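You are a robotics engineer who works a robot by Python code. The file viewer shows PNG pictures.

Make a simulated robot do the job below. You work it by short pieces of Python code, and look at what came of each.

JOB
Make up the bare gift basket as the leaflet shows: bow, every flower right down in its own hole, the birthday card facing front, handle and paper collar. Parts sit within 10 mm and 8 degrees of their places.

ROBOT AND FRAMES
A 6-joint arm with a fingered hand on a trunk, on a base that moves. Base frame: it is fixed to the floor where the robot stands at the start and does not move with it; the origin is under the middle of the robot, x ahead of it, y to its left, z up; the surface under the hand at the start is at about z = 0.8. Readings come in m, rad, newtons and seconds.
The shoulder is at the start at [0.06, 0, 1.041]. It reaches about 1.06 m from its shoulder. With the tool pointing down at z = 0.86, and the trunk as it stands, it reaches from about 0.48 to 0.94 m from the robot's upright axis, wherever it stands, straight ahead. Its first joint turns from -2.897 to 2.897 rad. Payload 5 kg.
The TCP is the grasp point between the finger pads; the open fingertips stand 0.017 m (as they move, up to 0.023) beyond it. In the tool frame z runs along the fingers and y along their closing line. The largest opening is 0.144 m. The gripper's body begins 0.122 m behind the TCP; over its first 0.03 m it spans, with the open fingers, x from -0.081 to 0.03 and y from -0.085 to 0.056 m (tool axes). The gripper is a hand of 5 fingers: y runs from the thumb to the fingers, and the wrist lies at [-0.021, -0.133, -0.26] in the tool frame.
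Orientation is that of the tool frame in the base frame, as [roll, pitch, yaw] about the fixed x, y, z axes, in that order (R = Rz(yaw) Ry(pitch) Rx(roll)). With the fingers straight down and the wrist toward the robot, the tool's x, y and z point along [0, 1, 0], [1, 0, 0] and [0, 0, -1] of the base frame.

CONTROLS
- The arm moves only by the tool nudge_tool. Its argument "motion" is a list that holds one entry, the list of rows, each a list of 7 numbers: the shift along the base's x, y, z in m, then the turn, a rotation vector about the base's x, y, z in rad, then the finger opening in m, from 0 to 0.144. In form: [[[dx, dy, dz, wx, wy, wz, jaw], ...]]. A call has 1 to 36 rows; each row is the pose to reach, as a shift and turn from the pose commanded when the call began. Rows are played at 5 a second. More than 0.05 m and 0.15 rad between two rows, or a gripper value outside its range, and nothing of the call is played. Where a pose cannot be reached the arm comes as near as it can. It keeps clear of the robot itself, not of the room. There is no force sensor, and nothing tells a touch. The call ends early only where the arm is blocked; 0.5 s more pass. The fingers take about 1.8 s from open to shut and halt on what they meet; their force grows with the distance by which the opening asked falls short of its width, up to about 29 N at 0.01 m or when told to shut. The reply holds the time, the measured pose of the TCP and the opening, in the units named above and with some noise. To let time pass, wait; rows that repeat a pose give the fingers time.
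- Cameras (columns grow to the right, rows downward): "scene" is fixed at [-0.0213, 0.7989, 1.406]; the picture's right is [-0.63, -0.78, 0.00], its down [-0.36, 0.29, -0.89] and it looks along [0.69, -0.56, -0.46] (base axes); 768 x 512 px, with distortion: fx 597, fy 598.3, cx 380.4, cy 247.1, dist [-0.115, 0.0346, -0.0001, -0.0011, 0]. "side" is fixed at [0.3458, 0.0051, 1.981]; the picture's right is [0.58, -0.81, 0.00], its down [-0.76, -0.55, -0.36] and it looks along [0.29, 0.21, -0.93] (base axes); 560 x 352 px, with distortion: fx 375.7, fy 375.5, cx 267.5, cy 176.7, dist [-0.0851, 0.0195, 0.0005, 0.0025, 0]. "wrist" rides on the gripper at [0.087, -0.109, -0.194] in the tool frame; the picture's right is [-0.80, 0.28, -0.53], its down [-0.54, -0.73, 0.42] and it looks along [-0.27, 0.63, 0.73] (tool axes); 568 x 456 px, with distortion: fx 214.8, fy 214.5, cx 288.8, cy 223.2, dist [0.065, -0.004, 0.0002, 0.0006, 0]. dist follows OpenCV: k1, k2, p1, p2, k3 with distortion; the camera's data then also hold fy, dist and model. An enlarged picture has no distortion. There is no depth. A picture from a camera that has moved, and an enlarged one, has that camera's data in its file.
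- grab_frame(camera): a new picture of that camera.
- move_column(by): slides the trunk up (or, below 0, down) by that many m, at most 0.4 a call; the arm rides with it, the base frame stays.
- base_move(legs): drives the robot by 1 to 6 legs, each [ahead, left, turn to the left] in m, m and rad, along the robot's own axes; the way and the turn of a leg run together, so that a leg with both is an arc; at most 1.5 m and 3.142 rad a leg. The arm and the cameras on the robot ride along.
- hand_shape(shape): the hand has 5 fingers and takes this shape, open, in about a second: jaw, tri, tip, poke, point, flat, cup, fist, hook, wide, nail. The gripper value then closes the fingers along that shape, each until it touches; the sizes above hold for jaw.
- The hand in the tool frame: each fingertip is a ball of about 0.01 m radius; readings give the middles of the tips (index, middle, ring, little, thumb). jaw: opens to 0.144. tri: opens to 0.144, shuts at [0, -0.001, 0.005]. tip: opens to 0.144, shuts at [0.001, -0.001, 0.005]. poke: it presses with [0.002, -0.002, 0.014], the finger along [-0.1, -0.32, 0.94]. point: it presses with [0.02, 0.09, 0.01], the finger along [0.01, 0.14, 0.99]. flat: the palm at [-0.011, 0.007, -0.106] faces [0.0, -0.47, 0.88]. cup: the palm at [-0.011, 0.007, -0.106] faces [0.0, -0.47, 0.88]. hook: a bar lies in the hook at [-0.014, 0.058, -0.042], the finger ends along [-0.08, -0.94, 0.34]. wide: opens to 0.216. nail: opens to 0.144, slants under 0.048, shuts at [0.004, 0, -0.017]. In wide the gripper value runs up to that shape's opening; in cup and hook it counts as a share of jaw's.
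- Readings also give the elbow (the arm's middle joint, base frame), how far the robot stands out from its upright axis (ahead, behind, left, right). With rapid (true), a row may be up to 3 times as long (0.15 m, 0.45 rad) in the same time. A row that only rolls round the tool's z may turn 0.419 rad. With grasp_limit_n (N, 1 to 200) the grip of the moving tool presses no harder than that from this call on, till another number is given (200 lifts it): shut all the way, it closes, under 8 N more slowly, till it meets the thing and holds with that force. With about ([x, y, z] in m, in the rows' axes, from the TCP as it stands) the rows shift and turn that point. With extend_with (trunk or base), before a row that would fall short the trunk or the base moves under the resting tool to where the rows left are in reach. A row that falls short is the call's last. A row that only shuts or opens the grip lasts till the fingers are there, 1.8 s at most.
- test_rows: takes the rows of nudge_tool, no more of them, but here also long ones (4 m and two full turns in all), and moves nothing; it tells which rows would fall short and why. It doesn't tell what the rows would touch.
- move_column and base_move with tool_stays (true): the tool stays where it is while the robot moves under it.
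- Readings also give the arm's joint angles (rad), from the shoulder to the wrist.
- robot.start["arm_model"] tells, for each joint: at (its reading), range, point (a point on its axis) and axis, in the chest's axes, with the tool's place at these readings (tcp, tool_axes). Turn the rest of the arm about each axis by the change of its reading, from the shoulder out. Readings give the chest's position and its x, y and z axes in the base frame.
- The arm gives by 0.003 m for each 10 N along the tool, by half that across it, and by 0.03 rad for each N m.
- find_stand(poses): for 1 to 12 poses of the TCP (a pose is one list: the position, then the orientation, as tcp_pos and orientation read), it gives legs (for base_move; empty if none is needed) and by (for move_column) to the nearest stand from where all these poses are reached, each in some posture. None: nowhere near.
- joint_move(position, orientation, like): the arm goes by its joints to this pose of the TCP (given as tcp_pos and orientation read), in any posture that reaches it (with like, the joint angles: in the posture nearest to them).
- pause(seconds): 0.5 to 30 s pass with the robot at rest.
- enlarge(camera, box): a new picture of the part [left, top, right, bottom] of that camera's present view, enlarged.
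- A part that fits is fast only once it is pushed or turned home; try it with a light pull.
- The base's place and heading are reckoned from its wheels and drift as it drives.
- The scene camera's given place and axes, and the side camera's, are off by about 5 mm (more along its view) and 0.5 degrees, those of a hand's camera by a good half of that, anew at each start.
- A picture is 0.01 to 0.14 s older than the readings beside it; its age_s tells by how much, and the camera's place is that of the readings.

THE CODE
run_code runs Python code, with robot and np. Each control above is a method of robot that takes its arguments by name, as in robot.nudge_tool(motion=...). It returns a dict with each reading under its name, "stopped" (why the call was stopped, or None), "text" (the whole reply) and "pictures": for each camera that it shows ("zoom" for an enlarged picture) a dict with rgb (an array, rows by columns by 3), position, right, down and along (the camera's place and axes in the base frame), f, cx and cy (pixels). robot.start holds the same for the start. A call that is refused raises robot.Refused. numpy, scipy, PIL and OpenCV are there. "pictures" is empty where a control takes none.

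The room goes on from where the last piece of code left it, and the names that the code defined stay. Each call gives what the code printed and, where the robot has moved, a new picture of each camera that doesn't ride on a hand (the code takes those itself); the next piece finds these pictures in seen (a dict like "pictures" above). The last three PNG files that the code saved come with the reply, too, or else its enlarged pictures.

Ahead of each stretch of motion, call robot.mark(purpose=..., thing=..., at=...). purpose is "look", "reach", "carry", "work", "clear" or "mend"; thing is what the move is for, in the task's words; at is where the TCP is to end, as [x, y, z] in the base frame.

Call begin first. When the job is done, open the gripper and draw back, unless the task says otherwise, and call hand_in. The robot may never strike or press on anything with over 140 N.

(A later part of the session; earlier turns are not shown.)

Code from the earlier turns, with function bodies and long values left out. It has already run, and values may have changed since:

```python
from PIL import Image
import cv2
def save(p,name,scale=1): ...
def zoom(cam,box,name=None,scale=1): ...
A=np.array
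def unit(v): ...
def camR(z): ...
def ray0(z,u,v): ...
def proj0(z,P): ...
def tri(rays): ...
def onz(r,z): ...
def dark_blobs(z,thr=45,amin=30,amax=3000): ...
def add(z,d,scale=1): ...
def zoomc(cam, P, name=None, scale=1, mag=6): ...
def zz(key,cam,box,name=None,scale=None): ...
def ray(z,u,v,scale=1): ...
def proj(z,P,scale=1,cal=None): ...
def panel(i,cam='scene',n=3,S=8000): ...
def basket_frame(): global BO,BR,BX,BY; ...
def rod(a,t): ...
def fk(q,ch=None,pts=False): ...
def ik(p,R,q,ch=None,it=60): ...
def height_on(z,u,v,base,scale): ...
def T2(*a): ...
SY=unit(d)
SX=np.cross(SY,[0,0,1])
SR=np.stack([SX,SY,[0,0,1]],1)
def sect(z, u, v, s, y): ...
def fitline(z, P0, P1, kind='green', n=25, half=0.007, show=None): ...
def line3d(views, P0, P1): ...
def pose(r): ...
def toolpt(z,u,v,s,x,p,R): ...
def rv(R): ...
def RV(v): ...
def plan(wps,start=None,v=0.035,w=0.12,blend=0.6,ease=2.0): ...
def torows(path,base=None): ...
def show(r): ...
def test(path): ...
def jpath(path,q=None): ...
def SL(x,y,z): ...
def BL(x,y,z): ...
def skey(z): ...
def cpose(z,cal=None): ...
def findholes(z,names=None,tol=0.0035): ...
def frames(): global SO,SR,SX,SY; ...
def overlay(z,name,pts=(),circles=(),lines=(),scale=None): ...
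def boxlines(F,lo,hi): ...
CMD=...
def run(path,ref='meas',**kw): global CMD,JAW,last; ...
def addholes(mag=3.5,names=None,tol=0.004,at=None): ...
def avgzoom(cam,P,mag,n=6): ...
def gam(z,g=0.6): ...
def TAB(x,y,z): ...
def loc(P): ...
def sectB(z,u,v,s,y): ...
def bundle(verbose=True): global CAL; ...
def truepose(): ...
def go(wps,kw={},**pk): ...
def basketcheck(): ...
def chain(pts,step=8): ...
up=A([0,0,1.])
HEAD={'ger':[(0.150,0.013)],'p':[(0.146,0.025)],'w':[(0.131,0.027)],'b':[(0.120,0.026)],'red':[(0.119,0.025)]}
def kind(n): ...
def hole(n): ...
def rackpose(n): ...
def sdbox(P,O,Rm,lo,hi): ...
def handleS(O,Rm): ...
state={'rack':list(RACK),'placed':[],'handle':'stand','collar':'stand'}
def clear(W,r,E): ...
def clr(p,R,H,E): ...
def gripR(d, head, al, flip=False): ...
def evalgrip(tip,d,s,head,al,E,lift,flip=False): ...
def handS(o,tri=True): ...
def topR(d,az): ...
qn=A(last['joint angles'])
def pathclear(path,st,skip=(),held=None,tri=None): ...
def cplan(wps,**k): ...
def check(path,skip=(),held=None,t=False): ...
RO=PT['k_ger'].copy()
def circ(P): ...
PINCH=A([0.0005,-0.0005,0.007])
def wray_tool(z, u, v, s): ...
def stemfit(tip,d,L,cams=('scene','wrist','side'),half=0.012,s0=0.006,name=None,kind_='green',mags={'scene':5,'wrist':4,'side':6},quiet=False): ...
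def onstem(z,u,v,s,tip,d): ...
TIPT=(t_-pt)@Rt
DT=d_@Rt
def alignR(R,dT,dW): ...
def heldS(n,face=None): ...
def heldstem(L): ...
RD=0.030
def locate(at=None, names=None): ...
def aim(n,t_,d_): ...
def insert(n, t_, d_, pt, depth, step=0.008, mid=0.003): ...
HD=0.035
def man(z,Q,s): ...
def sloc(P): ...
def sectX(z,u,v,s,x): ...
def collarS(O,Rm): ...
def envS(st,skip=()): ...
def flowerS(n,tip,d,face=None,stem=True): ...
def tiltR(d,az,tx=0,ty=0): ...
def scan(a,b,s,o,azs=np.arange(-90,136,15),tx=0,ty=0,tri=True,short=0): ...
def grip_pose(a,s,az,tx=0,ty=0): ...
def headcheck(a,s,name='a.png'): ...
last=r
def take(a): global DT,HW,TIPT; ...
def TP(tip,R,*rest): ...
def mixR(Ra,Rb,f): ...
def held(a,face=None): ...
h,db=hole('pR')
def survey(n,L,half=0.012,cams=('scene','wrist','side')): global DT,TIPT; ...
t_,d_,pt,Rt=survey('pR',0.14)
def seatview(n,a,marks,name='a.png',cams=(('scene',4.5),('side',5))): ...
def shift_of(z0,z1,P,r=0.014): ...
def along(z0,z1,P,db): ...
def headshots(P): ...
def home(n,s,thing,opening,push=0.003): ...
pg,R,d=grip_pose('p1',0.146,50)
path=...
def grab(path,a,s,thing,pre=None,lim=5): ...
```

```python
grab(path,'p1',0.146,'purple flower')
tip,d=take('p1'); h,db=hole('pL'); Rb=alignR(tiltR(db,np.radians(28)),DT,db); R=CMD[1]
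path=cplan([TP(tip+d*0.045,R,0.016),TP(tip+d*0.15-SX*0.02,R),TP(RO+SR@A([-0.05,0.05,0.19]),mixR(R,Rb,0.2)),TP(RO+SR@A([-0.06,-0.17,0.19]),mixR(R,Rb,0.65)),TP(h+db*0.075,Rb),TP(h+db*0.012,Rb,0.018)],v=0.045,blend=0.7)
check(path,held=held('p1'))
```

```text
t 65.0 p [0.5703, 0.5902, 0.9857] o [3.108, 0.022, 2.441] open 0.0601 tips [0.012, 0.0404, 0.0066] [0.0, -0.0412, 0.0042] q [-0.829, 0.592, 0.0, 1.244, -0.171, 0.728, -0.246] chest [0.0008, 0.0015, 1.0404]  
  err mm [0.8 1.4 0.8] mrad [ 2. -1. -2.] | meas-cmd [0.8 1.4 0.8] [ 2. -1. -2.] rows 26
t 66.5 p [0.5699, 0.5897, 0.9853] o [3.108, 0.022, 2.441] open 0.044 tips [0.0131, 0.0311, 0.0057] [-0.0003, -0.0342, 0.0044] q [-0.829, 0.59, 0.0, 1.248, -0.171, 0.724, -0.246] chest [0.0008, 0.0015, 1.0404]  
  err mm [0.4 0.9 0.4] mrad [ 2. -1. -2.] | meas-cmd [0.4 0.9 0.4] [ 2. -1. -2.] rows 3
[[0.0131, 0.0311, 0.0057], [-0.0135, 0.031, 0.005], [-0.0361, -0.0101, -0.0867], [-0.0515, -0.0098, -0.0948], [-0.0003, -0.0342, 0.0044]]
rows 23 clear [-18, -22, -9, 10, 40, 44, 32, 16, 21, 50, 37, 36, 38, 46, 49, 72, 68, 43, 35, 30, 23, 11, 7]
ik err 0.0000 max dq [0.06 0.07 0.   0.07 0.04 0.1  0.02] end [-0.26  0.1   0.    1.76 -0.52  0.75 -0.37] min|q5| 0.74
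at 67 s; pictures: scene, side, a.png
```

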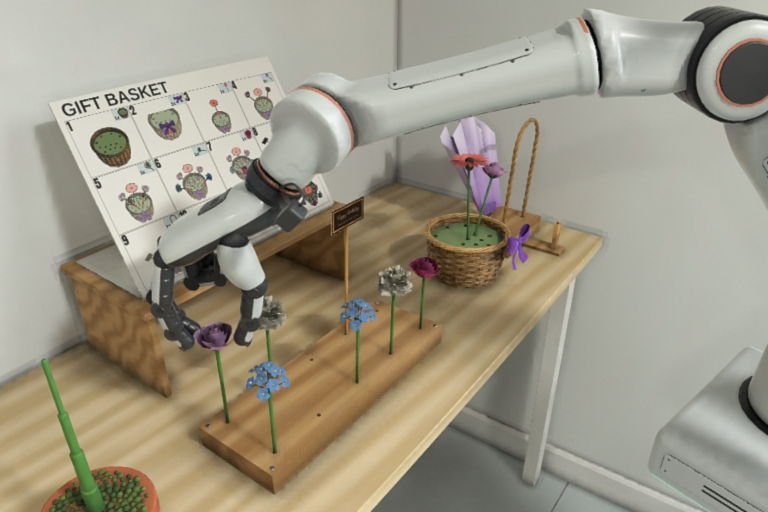

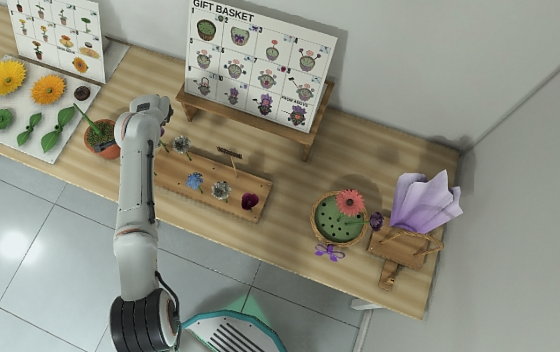

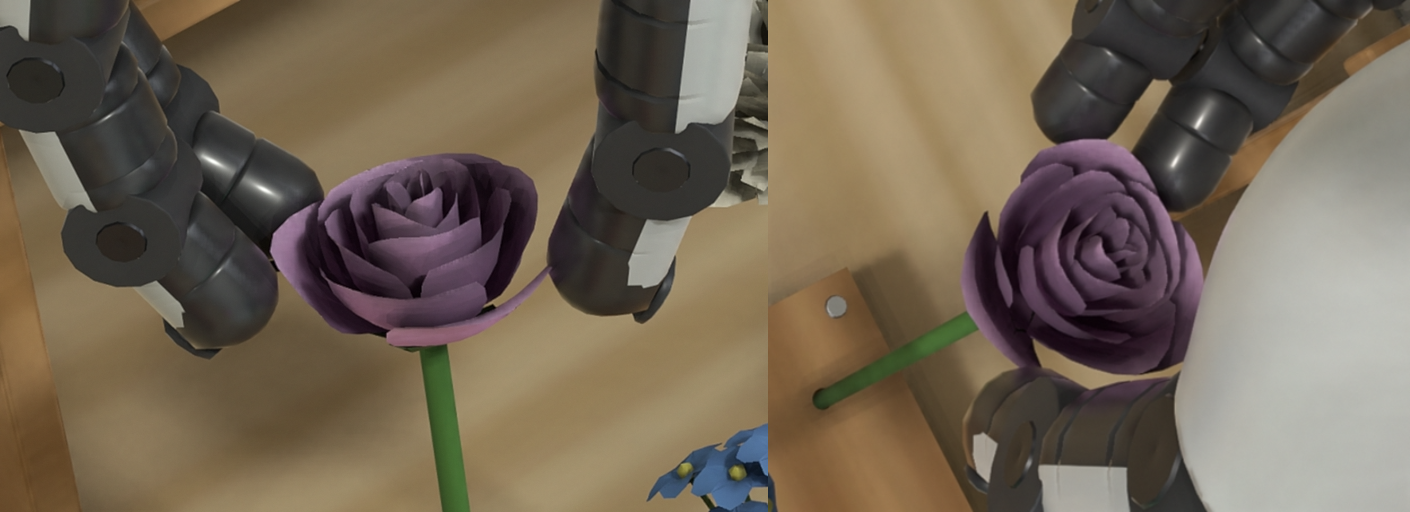

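```python
robot.mark(purpose='carry',thing='purple flower',at=(h-db*HD-Rb@TIPT).tolist())
run(path,ref='cmd')
t_,d_,pt,Rt=survey('pL',0.14)
```

```text
t 72.3 p [0.6643, 0.1009, 1.0531] o [-3.062, 0.413, 2.075] open 0.0441 tips [0.0131, 0.0311, 0.0057] [-0.0003, -0.0342, 0.0044] q [-0.257, 0.096, 0.0, 1.763, -0.527, 0.749, -0.361] chest [0.0014, 0.0006, 1.0408]  
  err mm [-0.5  2.  -0.3] mrad [-2.  1. -1.] | meas-cmd [-0.5  2.  -0.3] [-2.  1. -1.] rows 23
holes ['cL', 'cR', 'card', 'wL', 'wR', 'bL', 'bR', 'red'] [ 0.0462 -0.2104  0.    ]
true-cmd [-0.6  2.1 -0.2] [-1.4  0.9 -1.9]
stem pts [('scene', 47), ('wrist', 40), ('side', 49)] rms mm 0.07
tip above hole 12.4 mm, off [-0.2  0.8 -0.4] angle 0.5 deg
in hand: tip [ -0.8  -0.6 183. ] was [  0.5  -0.5 183. ]
at 72 s; pictures: scene, side, a.png
```

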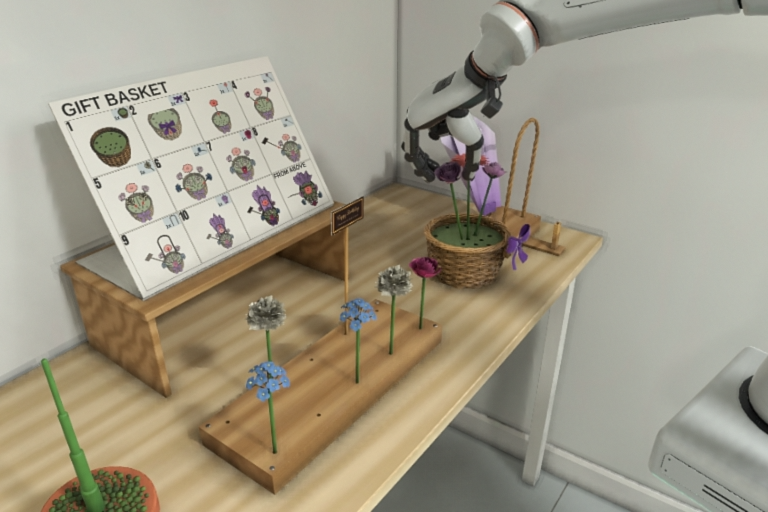

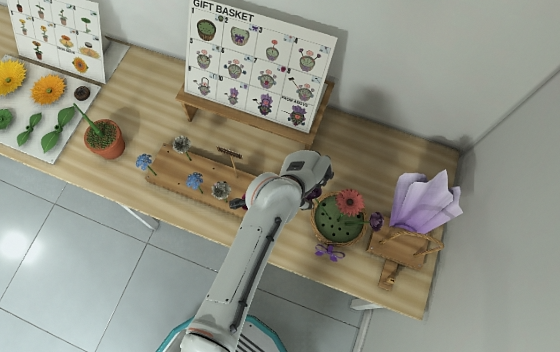

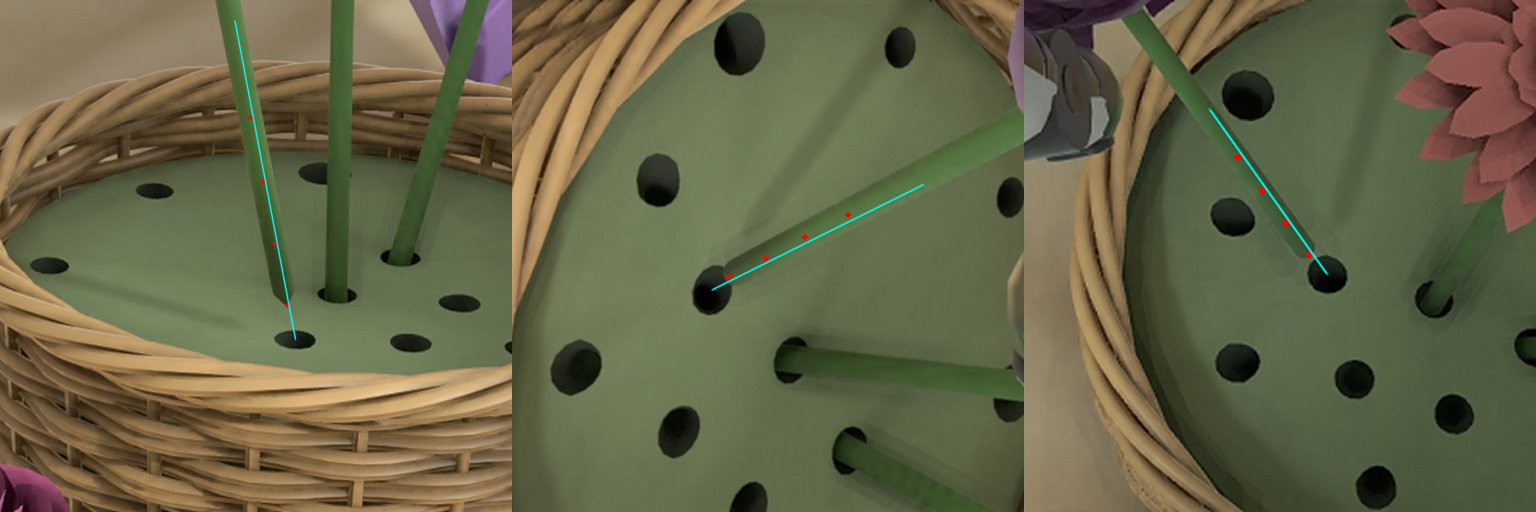

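```python
def seat(n,s,thing,depth,opening):
    h,db=hole(n); Pin=pt+Rt@((t_-pt)@Rt+(d_@Rt)*(RD+s)); z0=zoomc('wrist',Pin,mag=5); c0=proj(z0,Pin)
    path=insert(n,t_,d_,pt,depth,mid=0.005); print('clear',pathclear(path,state)); r=run(path,ref='cmd')
    p,R=pose(last); z1=zoomc('wrist',p+R@((Pin-pt)@Rt),mag=5)
    try:
        sft,v=shift_of(z0,z1,Pin); sft=sft-A([z1['cx']-z0['cx'],z1['cy']-z0['cy']]); e=proj(z0,Pin+d_*0.001)-c0; print('slip in hand mm %.1f (%.2f)'%(sft@e/(e@e),v))
    except Exception as ex: print(ex)
    print(last['fingertips']); basketcheck()
seat('pL',0.146,'purple flower',0.039,0.056)
seatview('pL','p1',[0.130,0.150])
```

```text
clear [37, 33, 29, 27, 25, 25, 26, 27, 25]
t 74.4 p [0.6731, 0.0781, 1.0089] o [-3.061, 0.405, 2.076] open 0.0435 tips [0.0131, 0.0311, 0.0057] [-0.0012, -0.0348, 0.0034] q [-0.206, 0.14, 0.0, 1.824, -0.48, 0.621, -0.356] chest [0.0014, 0.0005, 1.0409]  
  err mm [0.7 1.  1.5] mrad [-2.  2. -0.] | meas-cmd [0.7 1.  1.5] [-2.  2. -0.] rows 9
slip in hand mm 0.6 (0.93)
[[0.0131, 0.0311, 0.0057], [-0.014, 0.0297, 0.005], [-0.036, -0.0067, -0.0907], [-0.0516, -0.009, -0.0996], [-0.0012, -0.0348, 0.0034]]
scene 5 [ 0.09 -0.22  0.  ]
side 6 [-0.11 -0.05  0.  ]
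at 74 s; pictures: scene, side, a.png
```

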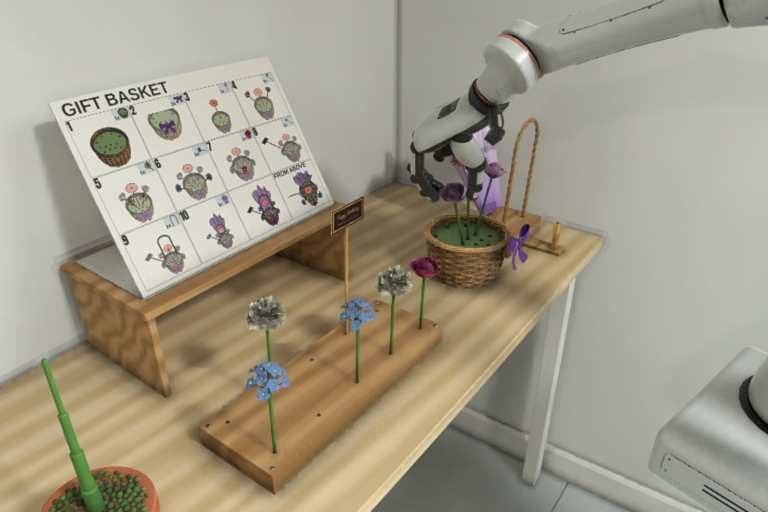

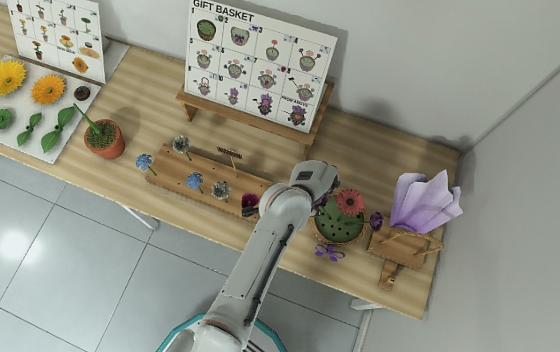

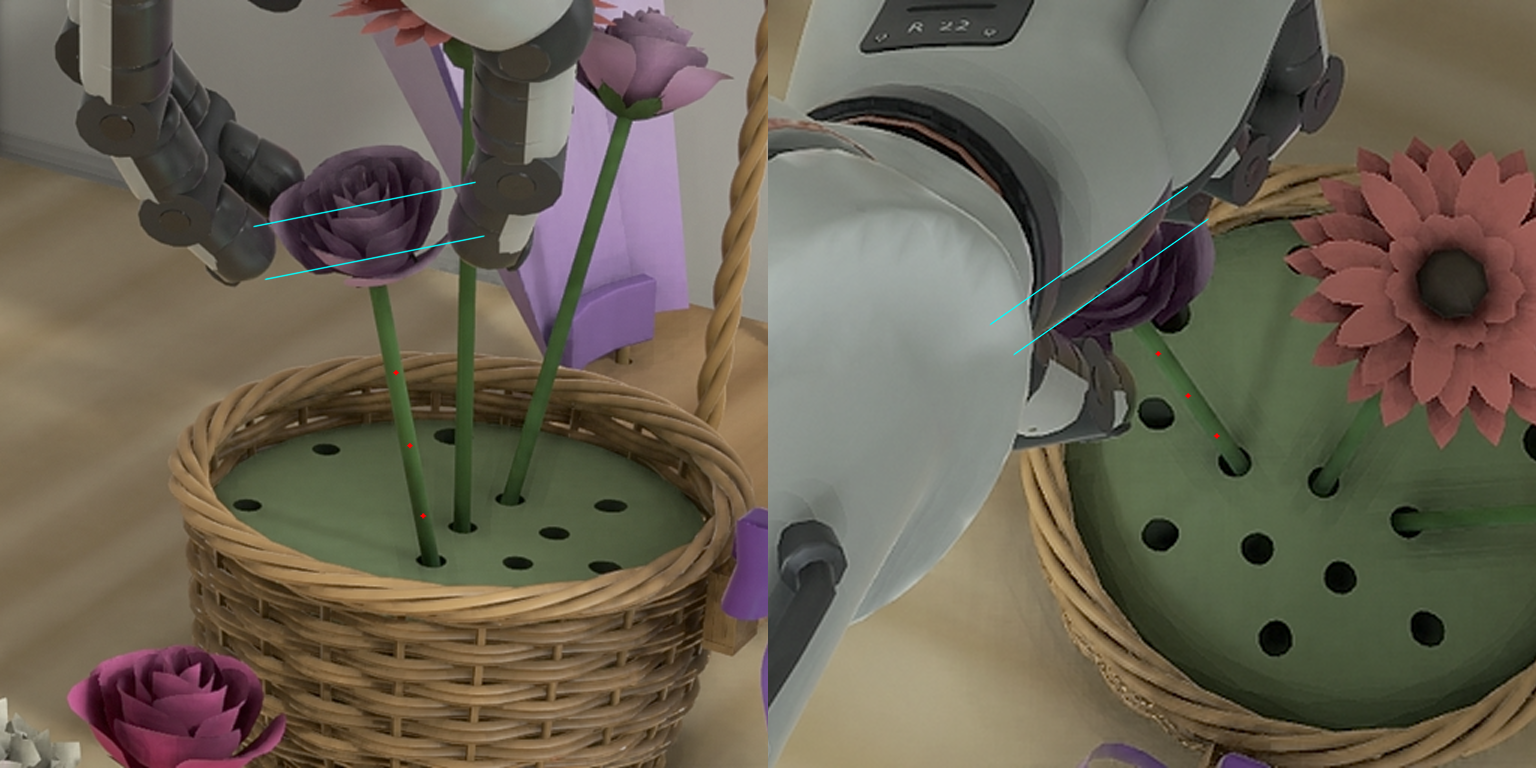

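```python
home('pL',0.146,'purple flower',0.056,push=0)
def best(a,b,s,o,st,tys=(-30,-20,-10,0,10,20,30),azs=np.arange(-120,141,10),top=6,tri=True,txs=(0,),qref=None):
    E=envS(st,skip=(a,)); tip,d=rackpose(a); h,db=hole(b); H=handS(o,tri); res=[]
    for tx in txs:
      for ty in tys:
        rk=[]
        for az in np.arange(-30,91,10):
            R=tiltR(d,np.radians(az),np.radians(tx),np.radians(ty)); p=tip+d*(RD+s)-R@PINCH; rk.append((min(clr(p,R,H,E),clr(p+d*.03,R,H,E)),az))
        for az in azs:
            R=tiltR(db,np.radians(az),np.radians(tx),np.radians(ty)); p=h+db*(RD+s-0.037)-R@PINCH; c=min(clr(p+db*x,R,H,E) for x in (0,.015,.03,.045))
            res.append((min(c,max(rk)[0]),c,tx,ty,az,max(rk),p,R))
    res.sort(key=lambda x:-x[0]); print(a,'->',b,st['placed'][3:]); k=0
    for x in res:
        q,e=ik(x[6],x[7],qn if qref is None else qref)
        print('   clear %.0f tx %d ty %d az %d rack %.0f@%d'%(x[1]*1000,x[2],x[3],x[4],x[5][0]*1000,x[5][1]),q.round(2),'' if e<1e-3 else 'UNREACH'); k+=1
        if k>=top: break
import copy
def after(*pairs):
    st=copy.deepcopy(state)
    for a,b in pairs: st['rack'].remove(a); st['placed'].append(b)
    return st
best('w2','wR',0.131,0.058,state); best('w1','wL',0.131,0.058,after(('w2','wR')),top=10)
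best('w2','wL',0.131,0.058,state); best('w1','wR',0.131,0.058,after(('w2','wL')),top=10)
z=zoomc('scene',rackpose('w1')[0]+rackpose('w1')[1]*0.16,mag=10); tip,d=rackpose('w1')
overlay(z,'a.png',pts=[tip+d*(RD+s) for s in np.arange(0.10,0.161,0.01)],circles=[(tip+d*(RD+0.131),0.027)],scale=1)
```

```text
t 75.9 p [0.6729, 0.078, 1.0088] o [-3.061, 0.405, 2.076] open 0.0544 tips [0.0123, 0.0384, 0.0067] [0.0, -0.0393, 0.0047] q [-0.206, 0.138, 0.0, 1.824, -0.48, 0.621, -0.356] chest [0.0014, 0.0005, 1.0409]  
  err mm [0.5 0.9 1.4] mrad [-2.  2. -0.] | meas-cmd [0.5 0.9 1.4] [-2.  2. -0.] rows 1
moved in all (mm) [(-5.63, 0.87), (-0.51, 0.95)]
scene 5 [ 0.08 -0.2   0.  ]
side 6 [-0.11 -0.05  0.  ]
w2 -> wR []
   clear 28 tx 0 ty -30 az 110 rack 27@30 [ 0.53  0.38  0.    1.78  0.6   1.79 -3.  ] UNREACH
   clear 27 tx 0 ty -20 az 110 rack 26@40 [ 0.5   0.42  0.    1.66  0.47  1.81 -3.  ] UNREACH
   clear 27 tx 0 ty 10 az -90 rack 26@-10 [-0.01  0.03  0.    2.01 -0.79  0.87  1.88] 
   clear 27 tx 0 ty 10 az -80 rack 26@-10 [ 0.02 -0.01  0.    2.09 -0.78  0.7   1.81] 
   clear 27 tx 0 ty 0 az -80 rack 23@-10 [ 0.01  0.07  0.    1.93 -0.74  0.93  1.54] 
   clear 24 tx 0 ty -10 az -80 rack 23@30 [ 0.    0.17  0.    1.77 -0.77  1.17  1.32] 
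w1 -> wL ['wR']
   clear 10 tx 0 ty -10 az 140 rack 59@20 [ 0.12  0.27  0.    1.63 -0.03  1.59 -3.  ] UNREACH
   clear 9 tx 0 ty 0 az 140 rack 57@20 [ 0.05  0.34  0.    1.52 -0.2   1.69 -3.  ] UNREACH
   clear 8 tx 0 ty -20 az 140 rack 57@20 [ 0.19  0.22  0.    1.73  0.13  1.54 -3.  ] UNREACH
   clear 7 tx 0 ty -20 az 50 rack 57@20 [ 0.06 -0.16  0.    2.4   1.97  0.38 -3.  ] UNREACH
   clear 7 tx 0 ty -30 az 50 rack 54@30 [-0.02 -0.17  0.    2.5  -0.24 -0.47 -0.58] 
   clear 7 tx 0 ty -10 az 50 rack 59@20 [ 0.14 -0.11  0.    2.29  1.35  0.5  -2.56] 
   clear 7 tx 0 ty 0 az 50 rack 57@20 [ 0.2  -0.04  0.    2.16  1.01  0.7  -2.28] 
   clear 7 tx 0 ty 30 az -120 rack 30@70 [-0.49  0.26  0.    1.99  2.56 -1.55  0.78] 
   clear 6 tx 0 ty 20 az -120 rack 41@70 [-0.44  0.23  0.    1.92  2.69 -1.53  0.53] 
   clear 6 tx 0 ty -30 az 140 rack 54@30 [ 0.25  0.2   0.    1.81  0.27  1.54 -3.  ] UNREACH
w2 -> wL []
   clear 28 tx 0 ty -30 az 120 rack 27@30 [ 0.29  0.1   0.    2.    0.59  1.3  -3.  ] UNREACH
   clear 28 tx 0 ty -20 az 120 rack 26@40 [ 0.23  0.13  0.    1.9   0.41  1.32 -3.  ] UNREACH
   clear 28 tx 0 ty 10 az -80 rack 26@-10 [-0.39  0.05  0.    2.17  2.27 -1.17 -0.11] 
   clear 27 tx 0 ty 10 az -70 rack 26@-10 [-0.37 -0.01  0.    2.24  2.1  -1.05 -0.2 ] 
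   clear 28 tx 0 ty 0 az -80 rack 23@-10 [-0.38  0.11  0.    2.02 -1.39  1.3   2.09] 
   clear 24 tx 0 ty 0 az -70 rack 23@-10 [-0.37  0.06  0.    2.1  -1.46  1.19  2.06] 
w1 -> wR ['wL']
   clear 11 tx 0 ty 30 az -120 rack 30@70 [-0.16  0.09  0.    1.99 -1.01  1.12  2.65] 
   clear 10 tx 0 ty 10 az -110 rack 55@90 [-0.03  0.14  0.    1.84 -0.77  1.2   1.98] 
   clear 9 tx 0 ty 20 az -110 rack 41@70 [-0.08  0.07  0.    1.98 -0.88  1.04  2.3 ] 
   clear 8 tx 0 ty 20 az -120 rack 41@70 [-0.09  0.13  0.    1.87 -0.86  1.21  2.32] 
   clear 8 tx 0 ty 0 az -110 rack 57@20 [ 0.01  0.23  0.    1.68 -0.73  1.4   1.7 ] 
   clear 7 tx 0 ty 30 az -40 rack 30@70 [ 0.4   0.02  0.    2.37  1.99  0.62 -1.48] 
   clear 7 tx 0 ty 20 az -40 rack 41@70 [ 0.32 -0.04  0.    2.32  1.83  0.35 -1.23] 
   clear 6 tx 0 ty 10 az -40 rack 55@90 [ 0.24 -0.06  0.    2.25  0.98  0.16 -0.34] 
   clear 6 tx 0 ty 30 az -20 rack 30@70 [ 0.52  0.17  0.    2.23  1.56  0.97 -1.62] 
   clear 6 tx 0 ty 30 az -110 rack 30@70 [-0.14  0.03  0.    2.1  -1.08  0.94  2.67]
at 76 s; pictures: scene, side, a.png
```

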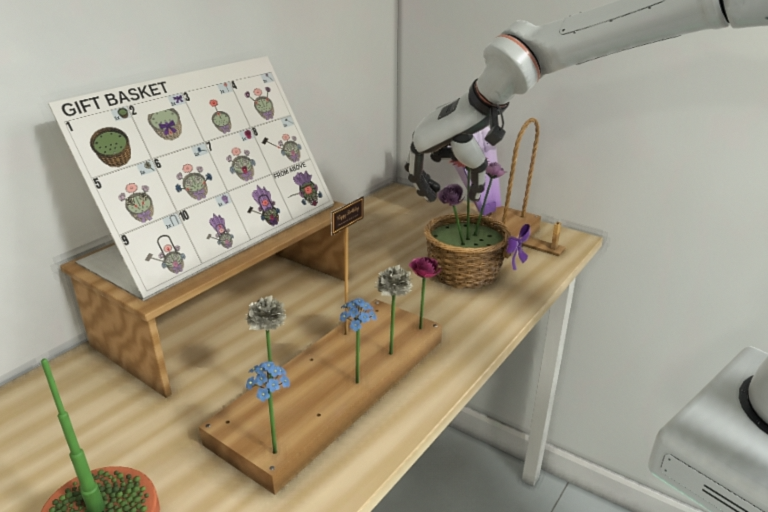

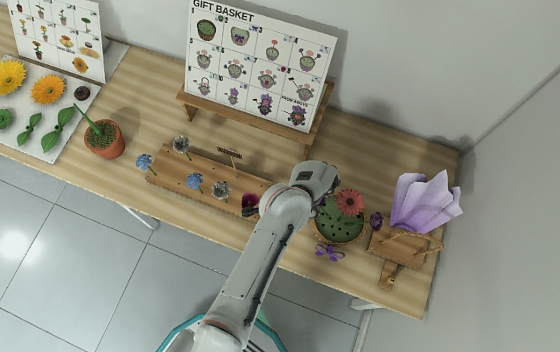

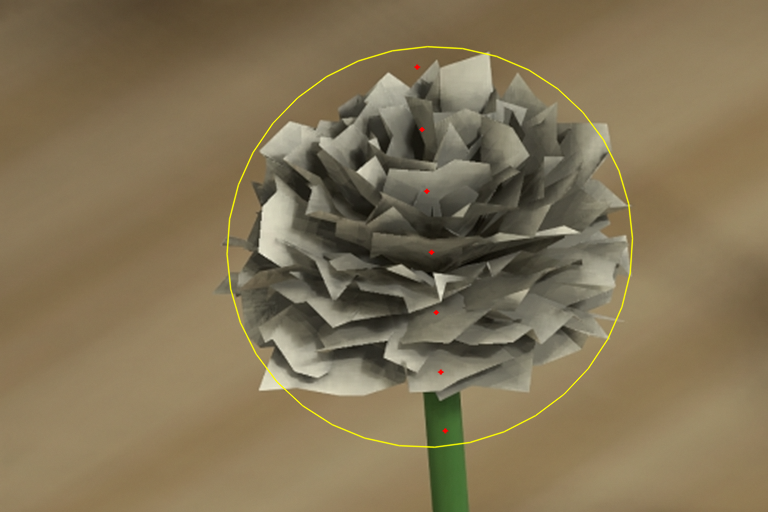

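```python
def sagged(n):
    h,d=hole(n)
    if n=='ger': return h-d*0.035,d
    d2=RV(unit(np.cross(up,d))*0.03)@d; return h-d*0.018-d2*0.019,d2
def envS(st,skip=()):
    S=[flowerS(n,*rackpose(n),face=SX) for n in st['rack'] if n not in skip]
    for n in st['placed']:
        if n not in skip: S.append(flowerS(n,*sagged(n),face=BX))
    if 'handle' not in skip: S.append(handleS(SL(-1.5,0,0),RV(-SY*0.062)@SR) if st['handle']=='stand' else handleS(BL(32,0,0),BR))
    if 'collar' not in skip: S.append(collarS(SL(64,0,0),SR) if st['collar']=='stand' else collarS(BL(60,0,0),BR))
    S.append(A([np.r_[BL(-2+78.5*np.cos(t),78.5*np.sin(t),20.5),0.007] for t in np.linspace(0,2*np.pi,60)]))
    S.append(A([np.r_[BL(-105,y,z),0.011] for y,z in[(0,20),(17,24),(-17,24),(33,32),(-33,32),(33,18),(-33,18),(12,0),(-12,0),(25,-15),(-25,-15)]]))
    return np.concatenate(S)
HEAD['w']=[(0.133,0.027)]
pg,R,d=grip_pose('w2',0.133,-8); HW=0; h,db=hole('pL')
path=cplan([(CMD[0]+db*0.05,None,0.056,0.018),((CMD[0]+pg)/2+up*0.085-SX*0.03,mixR(CMD[1],R,0.55),0.062),(pg+d*0.065,R,0.066),(pg,R,0.064,0.018)],v=0.042)
check(path,skip=('w2','pL'))
```

```text
rows 15 clear [29, 35, 37, 46, 66, 93, 85, 57, 31, 24, 23, 20, 21, 21, 21]
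ik err 0.0000 max dq [0.08 0.04 0.   0.03 0.07 0.05 0.21] end [-0.74  0.13  0.    1.93 -1.    0.88  1.15] min|q5| 0.63
at 76 s; pictures: none, as the robot has not moved
```

```python
grab(path,'w2',0.133,'white flower')
tip,d=take('w2'); h,db=hole('wR'); Rb=alignR(tiltR(db,np.radians(-72)),DT,db); R=CMD[1]
path=cplan([TP(tip+d*0.045,R,0.016),TP(tip+d*0.10-SX*0.04,R),TP(tip+d*0.125-SX*0.06-SY*0.10,mixR(R,Rb,0.3)),TP(BL(-100,40,75),mixR(R,Rb,0.8)),TP(h+db*0.055,Rb,0.03),TP(h+db*0.012,Rb,0.016)],v=0.042,blend=0.7)
check(path,held=held('w2'))
```

```text
t 79.3 p [0.5465, 0.3204, 0.9718] o [3.108, -0.015, 1.432] open 0.0637 tips [0.0118, 0.0421, 0.0062] [0.0001, -0.0447, 0.0052] q [-0.74, 0.126, 0.0, 1.937, -1.002, 0.876, 1.145] chest [0.0011, 0.0011, 1.0409]  
  err mm [-1.6  1.8 -0.4] mrad [0. 2. 1.] | meas-cmd [-1.6  1.8 -0.4] [0. 2. 1.] rows 15
t 81.4 p [0.5464, 0.3204, 0.9723] o [3.105, -0.016, 1.434] open 0.039 tips [0.0122, 0.028, 0.0063] [-0.0003, -0.0331, 0.0045] q [-0.74, 0.124, 0.0, 1.937, -1.002, 0.876, 1.145] chest [0.0011, 0.0011, 1.0409]  
  err mm [-1.7  1.8  0.1] mrad [ 1. -1.  3.] | meas-cmd [-1.7  1.8  0.1] [ 1. -1.  3.] rows 3
[[0.0122, 0.028, 0.0063], [-0.0116, 0.0291, 0.0059], [-0.0347, -0.0081, -0.0897], [-0.0502, -0.0087, -0.0978], [-0.0003, -0.0331, 0.0045]]
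rows 20 clear [-18, -21, -7, 12, 37, 47, 32, 28, 35, 55, 83, 67, 38, 26, 28, 31, 29, 22, 11, 7]
ik err 0.0000 max dq [0.11 0.08 0.   0.05 0.05 0.07 0.06] end [ 0.07 -0.04  0.    1.96 -0.68  0.9   1.33] min|q5| 0.89
at 81 s; pictures: scene, side, a.png
```

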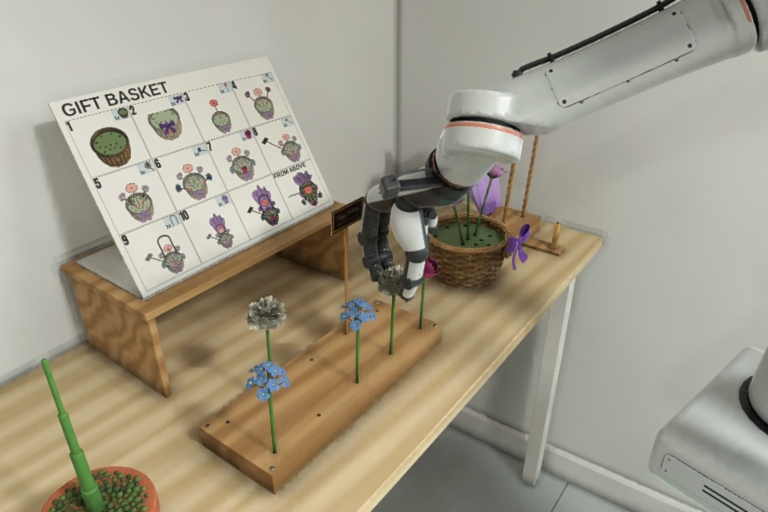

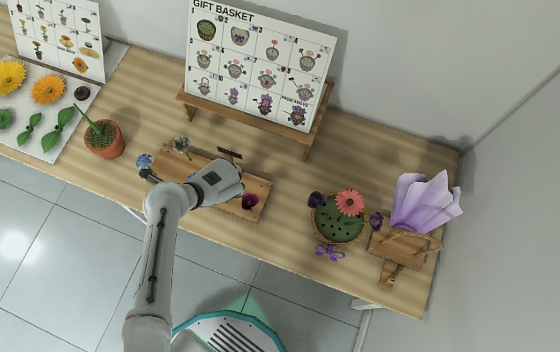

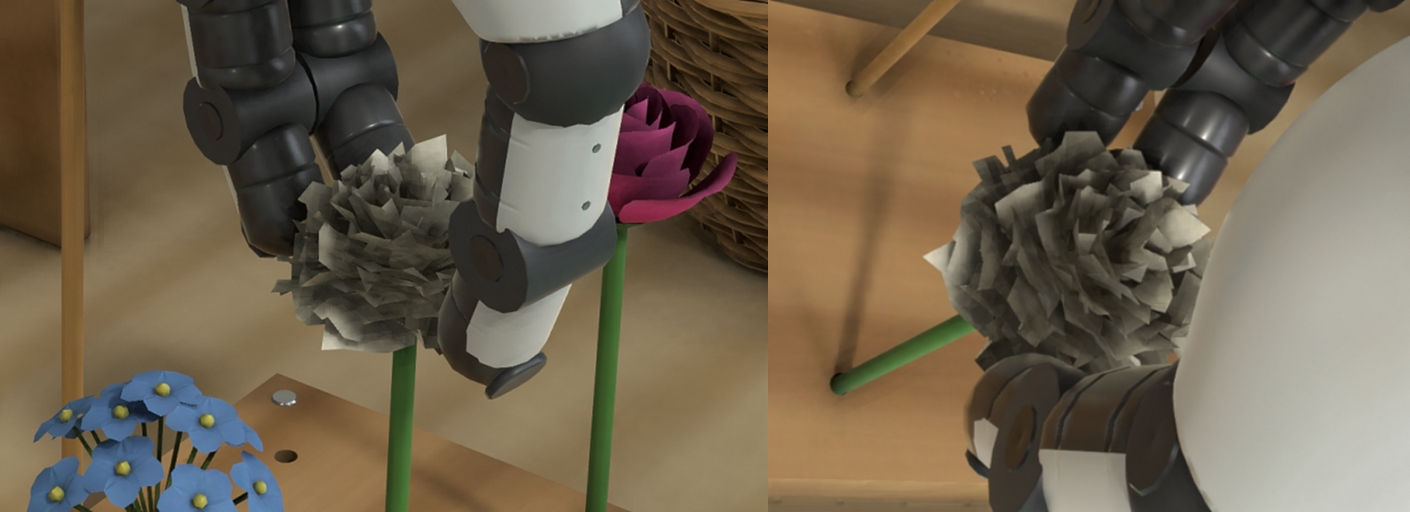

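```python
robot.mark(purpose='carry',thing='white flower',at=(h-db*HD-Rb@TIPT).tolist())
run(path,ref='cmd')
t_,d_,pt,Rt=survey('wR',0.125)
```

```text
t 85.8 p [0.624, -0.0712, 1.0415] o [-2.95, -0.379, 0.277] open 0.0383 tips [0.0129, 0.0289, 0.0065] [0.0008, -0.032, 0.0051] q [0.065, -0.045, 0.0, 1.96, -0.684, 0.902, 1.33] chest [0.0011, 0.0004, 1.0409]  
  err mm [ 0.4 -0.7  0.5] mrad [-3.  0. -1.] | meas-cmd [ 0.4 -0.7  0.5] [-3.  0. -1.] rows 20
holes ['hL', 'wL', 'wR', 'bL', 'bR', 'red'] [-0.2455  0.1272  0.    ]
true-cmd [ 0.5 -0.8  0.3] [-3.4 -0.  -1.1]
stem pts [('scene', 50), ('wrist', 42)] rms mm 0.10
tip above hole 12.3 mm, off [ 0.3 -2.2 -0.3] angle 0.5 deg
in hand: tip [  0.5   0.3 170. ] was [  0.5  -0.5 170. ]
at 86 s; pictures: scene, side, a.png
```

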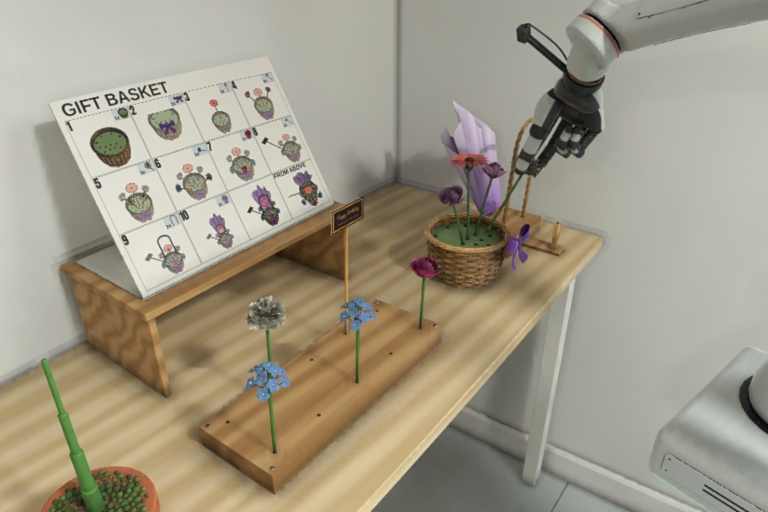

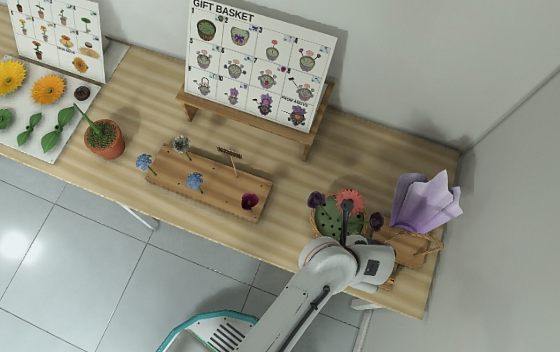

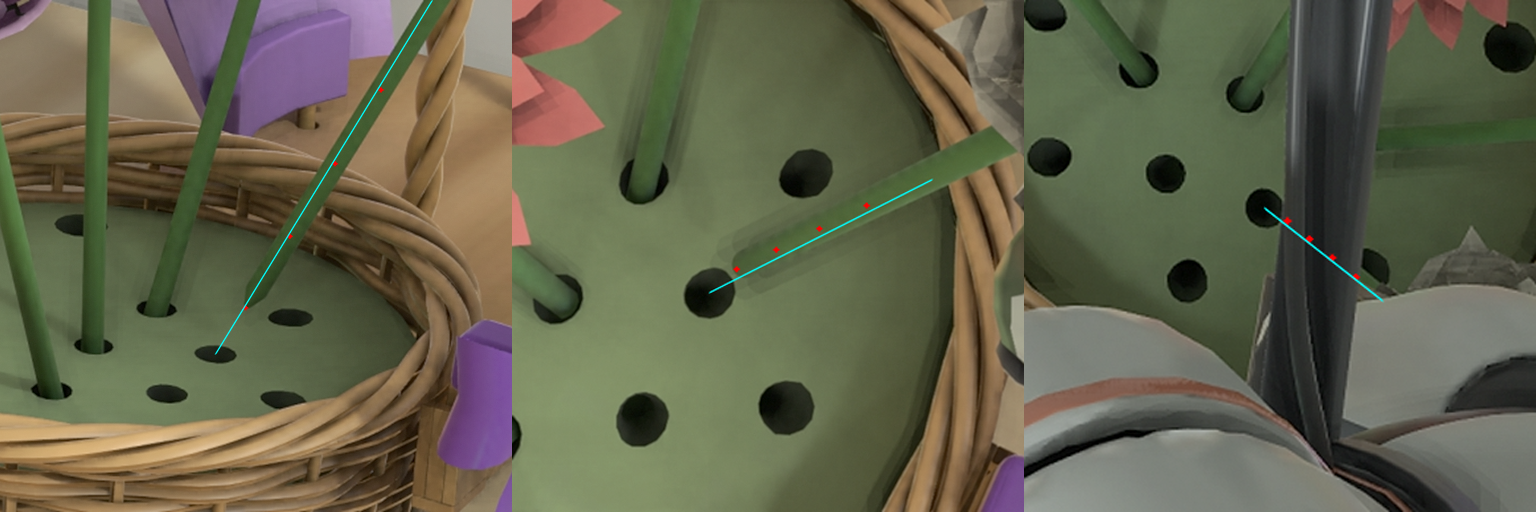

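```python
seat('wR',0.133,'white flower',0.040,0.056)
seatview('wR','w2',[0.120,0.150])
```

```text
clear [48, 45, 43, 40, 37, 34, 31, 28, 27]
t 88.0 p [0.6396, -0.0544, 0.9951] o [-2.943, -0.374, 0.276] open 0.0399 tips [0.0122, 0.029, 0.0058] [0.0011, -0.0319, 0.0038] q [0.026, 0.04, 0.0, 1.981, -0.724, 0.817, 1.466] chest [0.0011, 0.0005, 1.0409]  
  err mm [-0.  -0.6  1.1] mrad [ 0. -1. -2.] | meas-cmd [-0.  -0.6  1.1] [ 0. -1. -2.] rows 9
slip in hand mm 0.9 (0.90)
[[0.0122, 0.029, 0.0058], [-0.0116, 0.0291, 0.0059], [-0.035, -0.0075, -0.091], [-0.0523, -0.0087, -0.0979], [0.0011, -0.0319, 0.0038]]
scene 4 [ 0.1  -0.16  0.  ]
side 3 [-0.11 -0.04  0.  ]
at 88 s; pictures: scene, side, a.png
```

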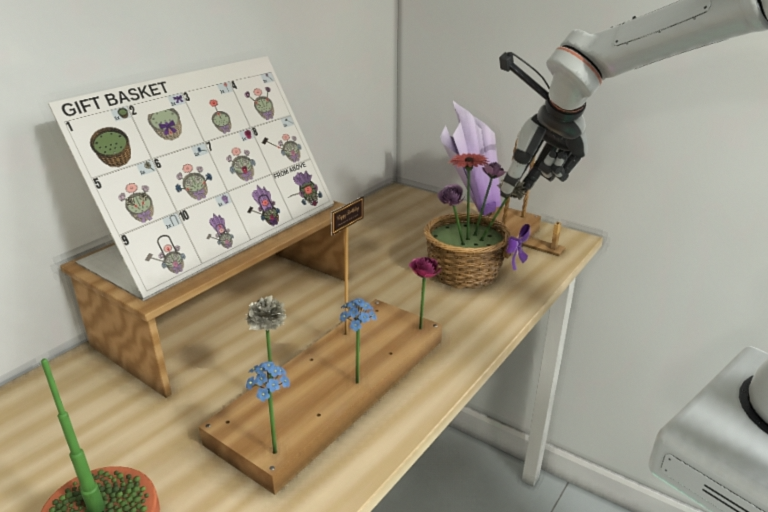

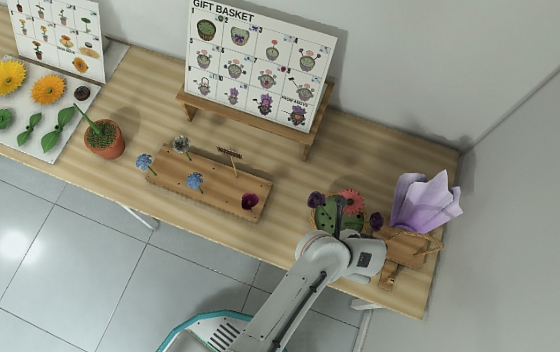

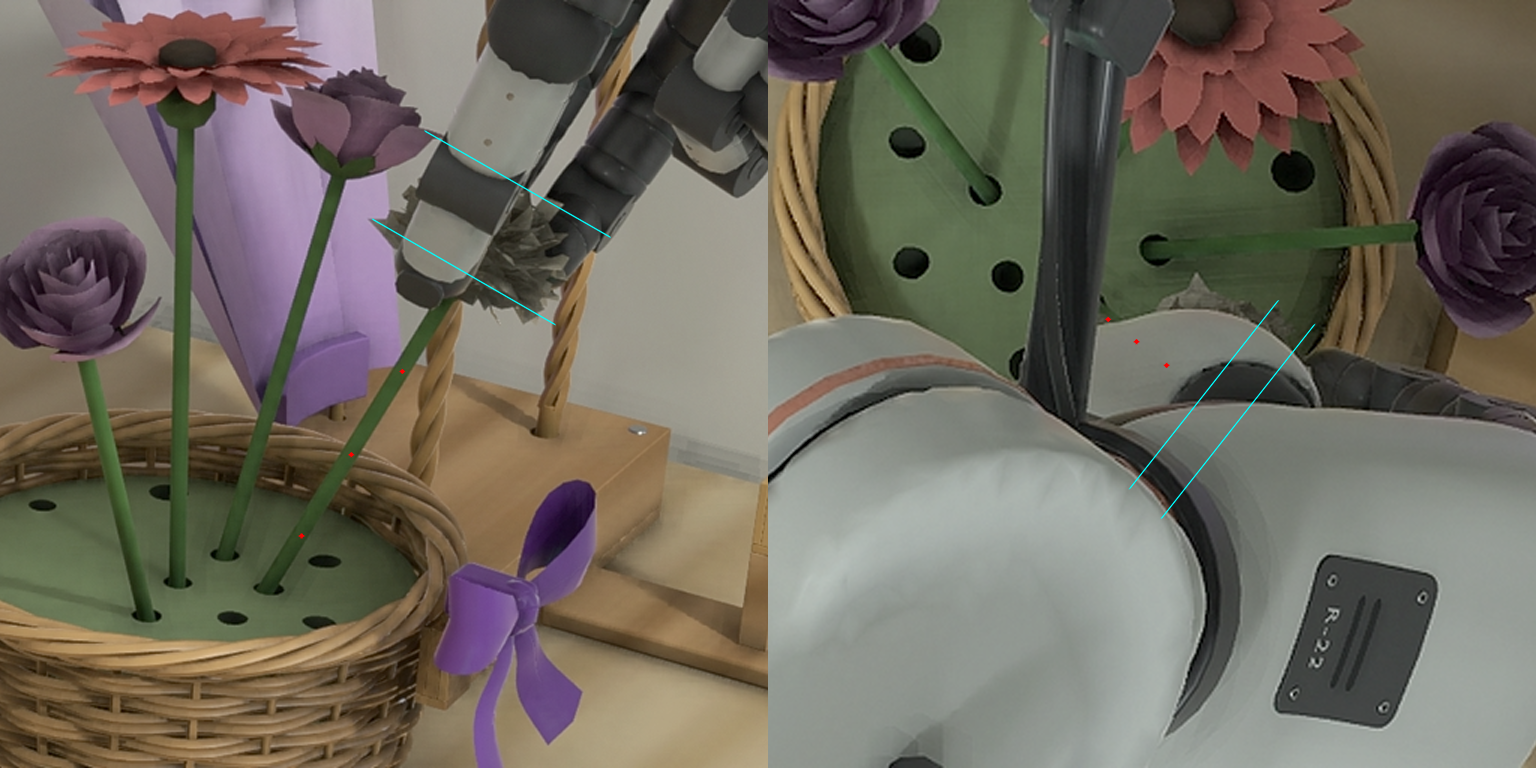

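```python
home('wR',0.133,'white flower',0.056,push=0)
best('w1','wL',0.133,0.052,state,tys=(-10,0,10),azs=np.arange(-20,81,5),top=8)
pg,R,d=grip_pose('w1',0.133,50); HW=0; h,db=hole('wR')
path=cplan([(CMD[0]+db*0.06,None,0.056,0.018),(A([0.55,0.10,1.10]),mixR(CMD[1],R,0.35),0.06),(A([0.54,0.36,1.11]),mixR(CMD[1],R,0.8),0.062),(pg+d*0.07,R,0.064),(pg,R,0.062,0.018)],v=0.045,w=0.13)
check(path,skip=('w1','wR'))
```

```text
t 89.7 p [0.6396, -0.0543, 0.9948] o [-2.943, -0.374, 0.275] open 0.0544 tips [0.0132, 0.0383, 0.0063] [-0.0004, -0.0395, 0.0044] q [0.026, 0.04, 0.0, 1.981, -0.723, 0.815, 1.466] chest [0.0011, 0.0005, 1.0409]  
  err mm [-0.  -0.5  0.8] mrad [ 0. -1. -3.] | meas-cmd [-0.  -0.5  0.8] [ 0. -1. -3.] rows 1
moved in all (mm) [(-2.02, 0.92), (0.57, 1.0)]
scene 3 [ 0.12 -0.22  0.  ]
side 3 [-0.1  -0.04  0.  ]
w1 -> wL ['wR']
   clear 12 tx 0 ty -10 az 55 rack 61@20 [ 0.16 -0.1   0.    2.26  1.22  0.57 -2.56] 
   clear 12 tx 0 ty 0 az 55 rack 57@90 [ 0.21 -0.02  0.    2.12  0.92  0.77 -2.3 ] 
   clear 10 tx 0 ty 0 az 50 rack 57@90 [ 0.2  -0.04  0.    2.16  1.01  0.7  -2.27] 
   clear 10 tx 0 ty -10 az 60 rack 61@20 [ 0.17 -0.08  0.    2.23  1.12  0.64 -2.58] 
   clear 10 tx 0 ty -10 az 50 rack 61@20 [ 0.14 -0.12  0.    2.29  1.33  0.5  -2.55] 
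   clear 10 tx 0 ty 0 az 60 rack 57@90 [ 0.21  0.    0.    2.09  0.85  0.83 -2.34] 
   clear 9 tx 0 ty 0 az 45 rack 57@90 [ 0.19 -0.06  0.    2.2   1.09  0.63 -2.24] 
   clear 9 tx 0 ty 0 az 35 rack 57@90 [ 0.15 -0.1   0.    2.26  1.29  0.48 -2.19] 
rows 27 clear [20, 21, 26, 35, 45, 39, 35, 39, 54, 76, 85, 93, 107, 86, 64, 56, 49, 40, 31, 40, 53, 61, 65, 56, 49, 45, 44]
ik err 0.0000 max dq [0.06 0.12 0.   0.12 0.06 0.04 0.13] end [-0.71  0.48  0.    1.45  0.    0.63 -0.44] min|q5| 0.63
at 90 s; pictures: scene, side, 407_zoom.png, 408_zoom.png, 409_zoom.png
```

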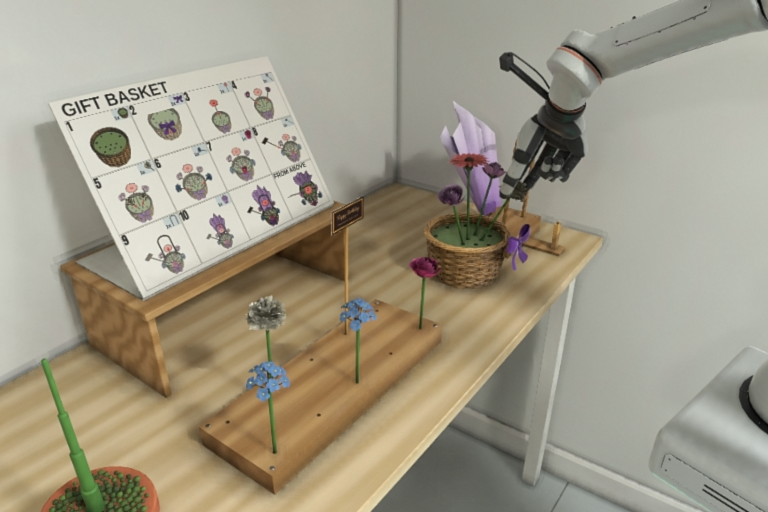

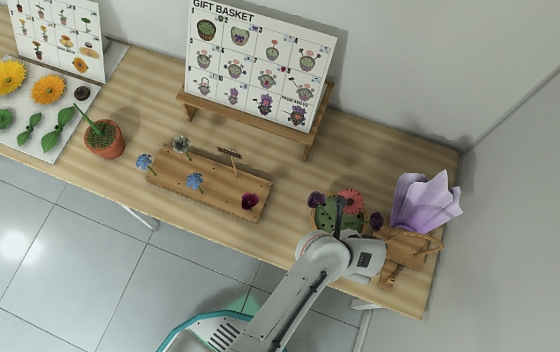

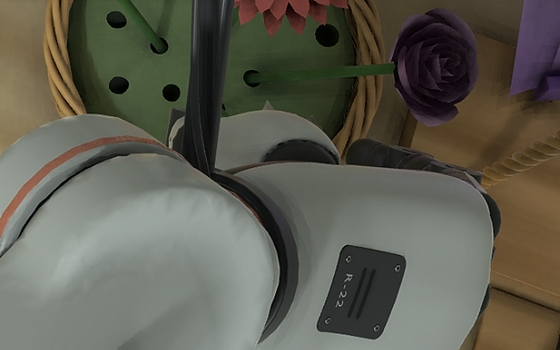

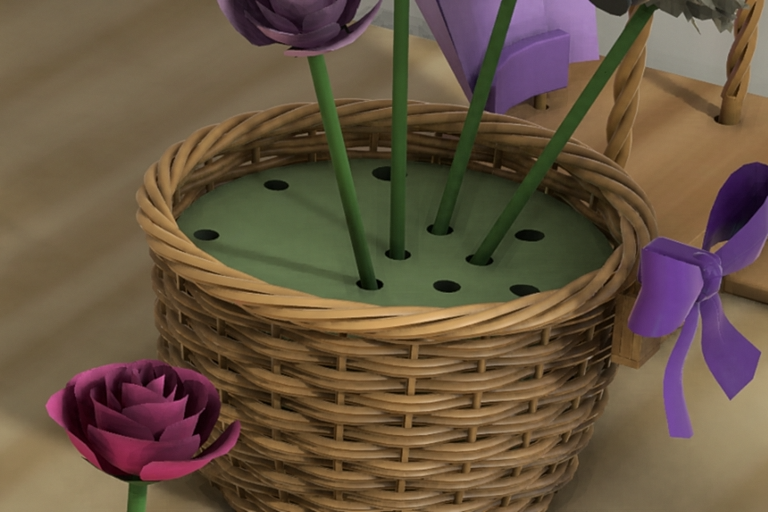

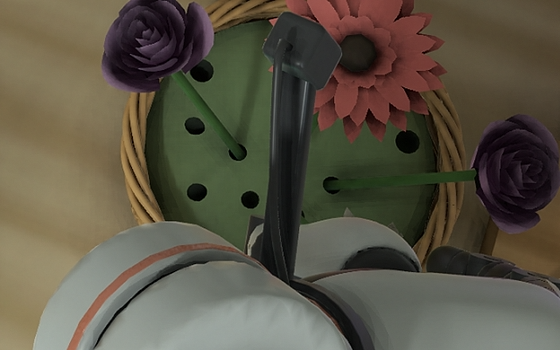

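```python
grab(path,'w1',0.133,'white flower')
tip,d=take('w1'); h,db=hole('wL'); Rb=alignR(tiltR(db,np.radians(54)),DT,db); R=CMD[1]
path=cplan([TP(tip+d*0.045,R,0.016),TP(tip+d*0.12-SY*0.02,R),TP(RO+SR@A([-0.035,-0.03,0.165]),mixR(R,Rb,0.15)),TP(RO+SR@A([-0.06,-0.2,0.17]),mixR(R,Rb,0.5)),TP(h+db*0.09+BY*0.01,Rb,0.035),TP(h+db*0.012,Rb,0.018)],v=0.042,blend=0.7)
check(path,held=held('w1'))
```

```text
t 95.6 p [0.5928, 0.5074, 0.9723] o [3.109, 0.025, 2.444] open 0.0619 tips [0.0134, 0.0406, 0.0067] [-0.0004, -0.0425, 0.0038] q [-0.709, 0.478, 0.0, 1.45, 0.002, 0.634, -0.447] chest [0.0013, 0.0019, 1.0409]  
  err mm [1.  0.7 0. ] mrad [-1. -3.  1.] | meas-cmd [1.  0.7 0. ] [-1. -3.  1.] rows 27
t 97.3 p [0.5927, 0.5069, 0.9721] o [3.109, 0.025, 2.444] open 0.0384 tips [0.0119, 0.0288, 0.006] [0.0003, -0.0353, 0.0033] q [-0.709, 0.476, 0.0, 1.452, 0.003, 0.632, -0.447] chest [0.0013, 0.0019, 1.0408]  
  err mm [ 0.9  0.2 -0.2] mrad [-1. -3.  1.] | meas-cmd [ 0.9  0.2 -0.2] [-1. -3.  1.] rows 3
[[0.0119, 0.0288, 0.006], [-0.0116, 0.028, 0.0059], [-0.035, -0.0097, -0.0857], [-0.0519, -0.0101, -0.0934], [0.0003, -0.0353, 0.0033]]
rows 24 clear [-18, -22, -8, 11, 40, 72, 53, 38, 22, 24, 32, 34, 34, 48, 50, 29, 24, 28, 41, 33, 28, 23, 11, 7]
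ik err 0.0000 max dq [0.09 0.08 0.   0.08 0.09 0.08 0.16] end [ 0.21 -0.13  0.    2.12  0.79  0.82 -2.16] min|q5| 0.64
at 97 s; pictures: scene, side, a.png
```

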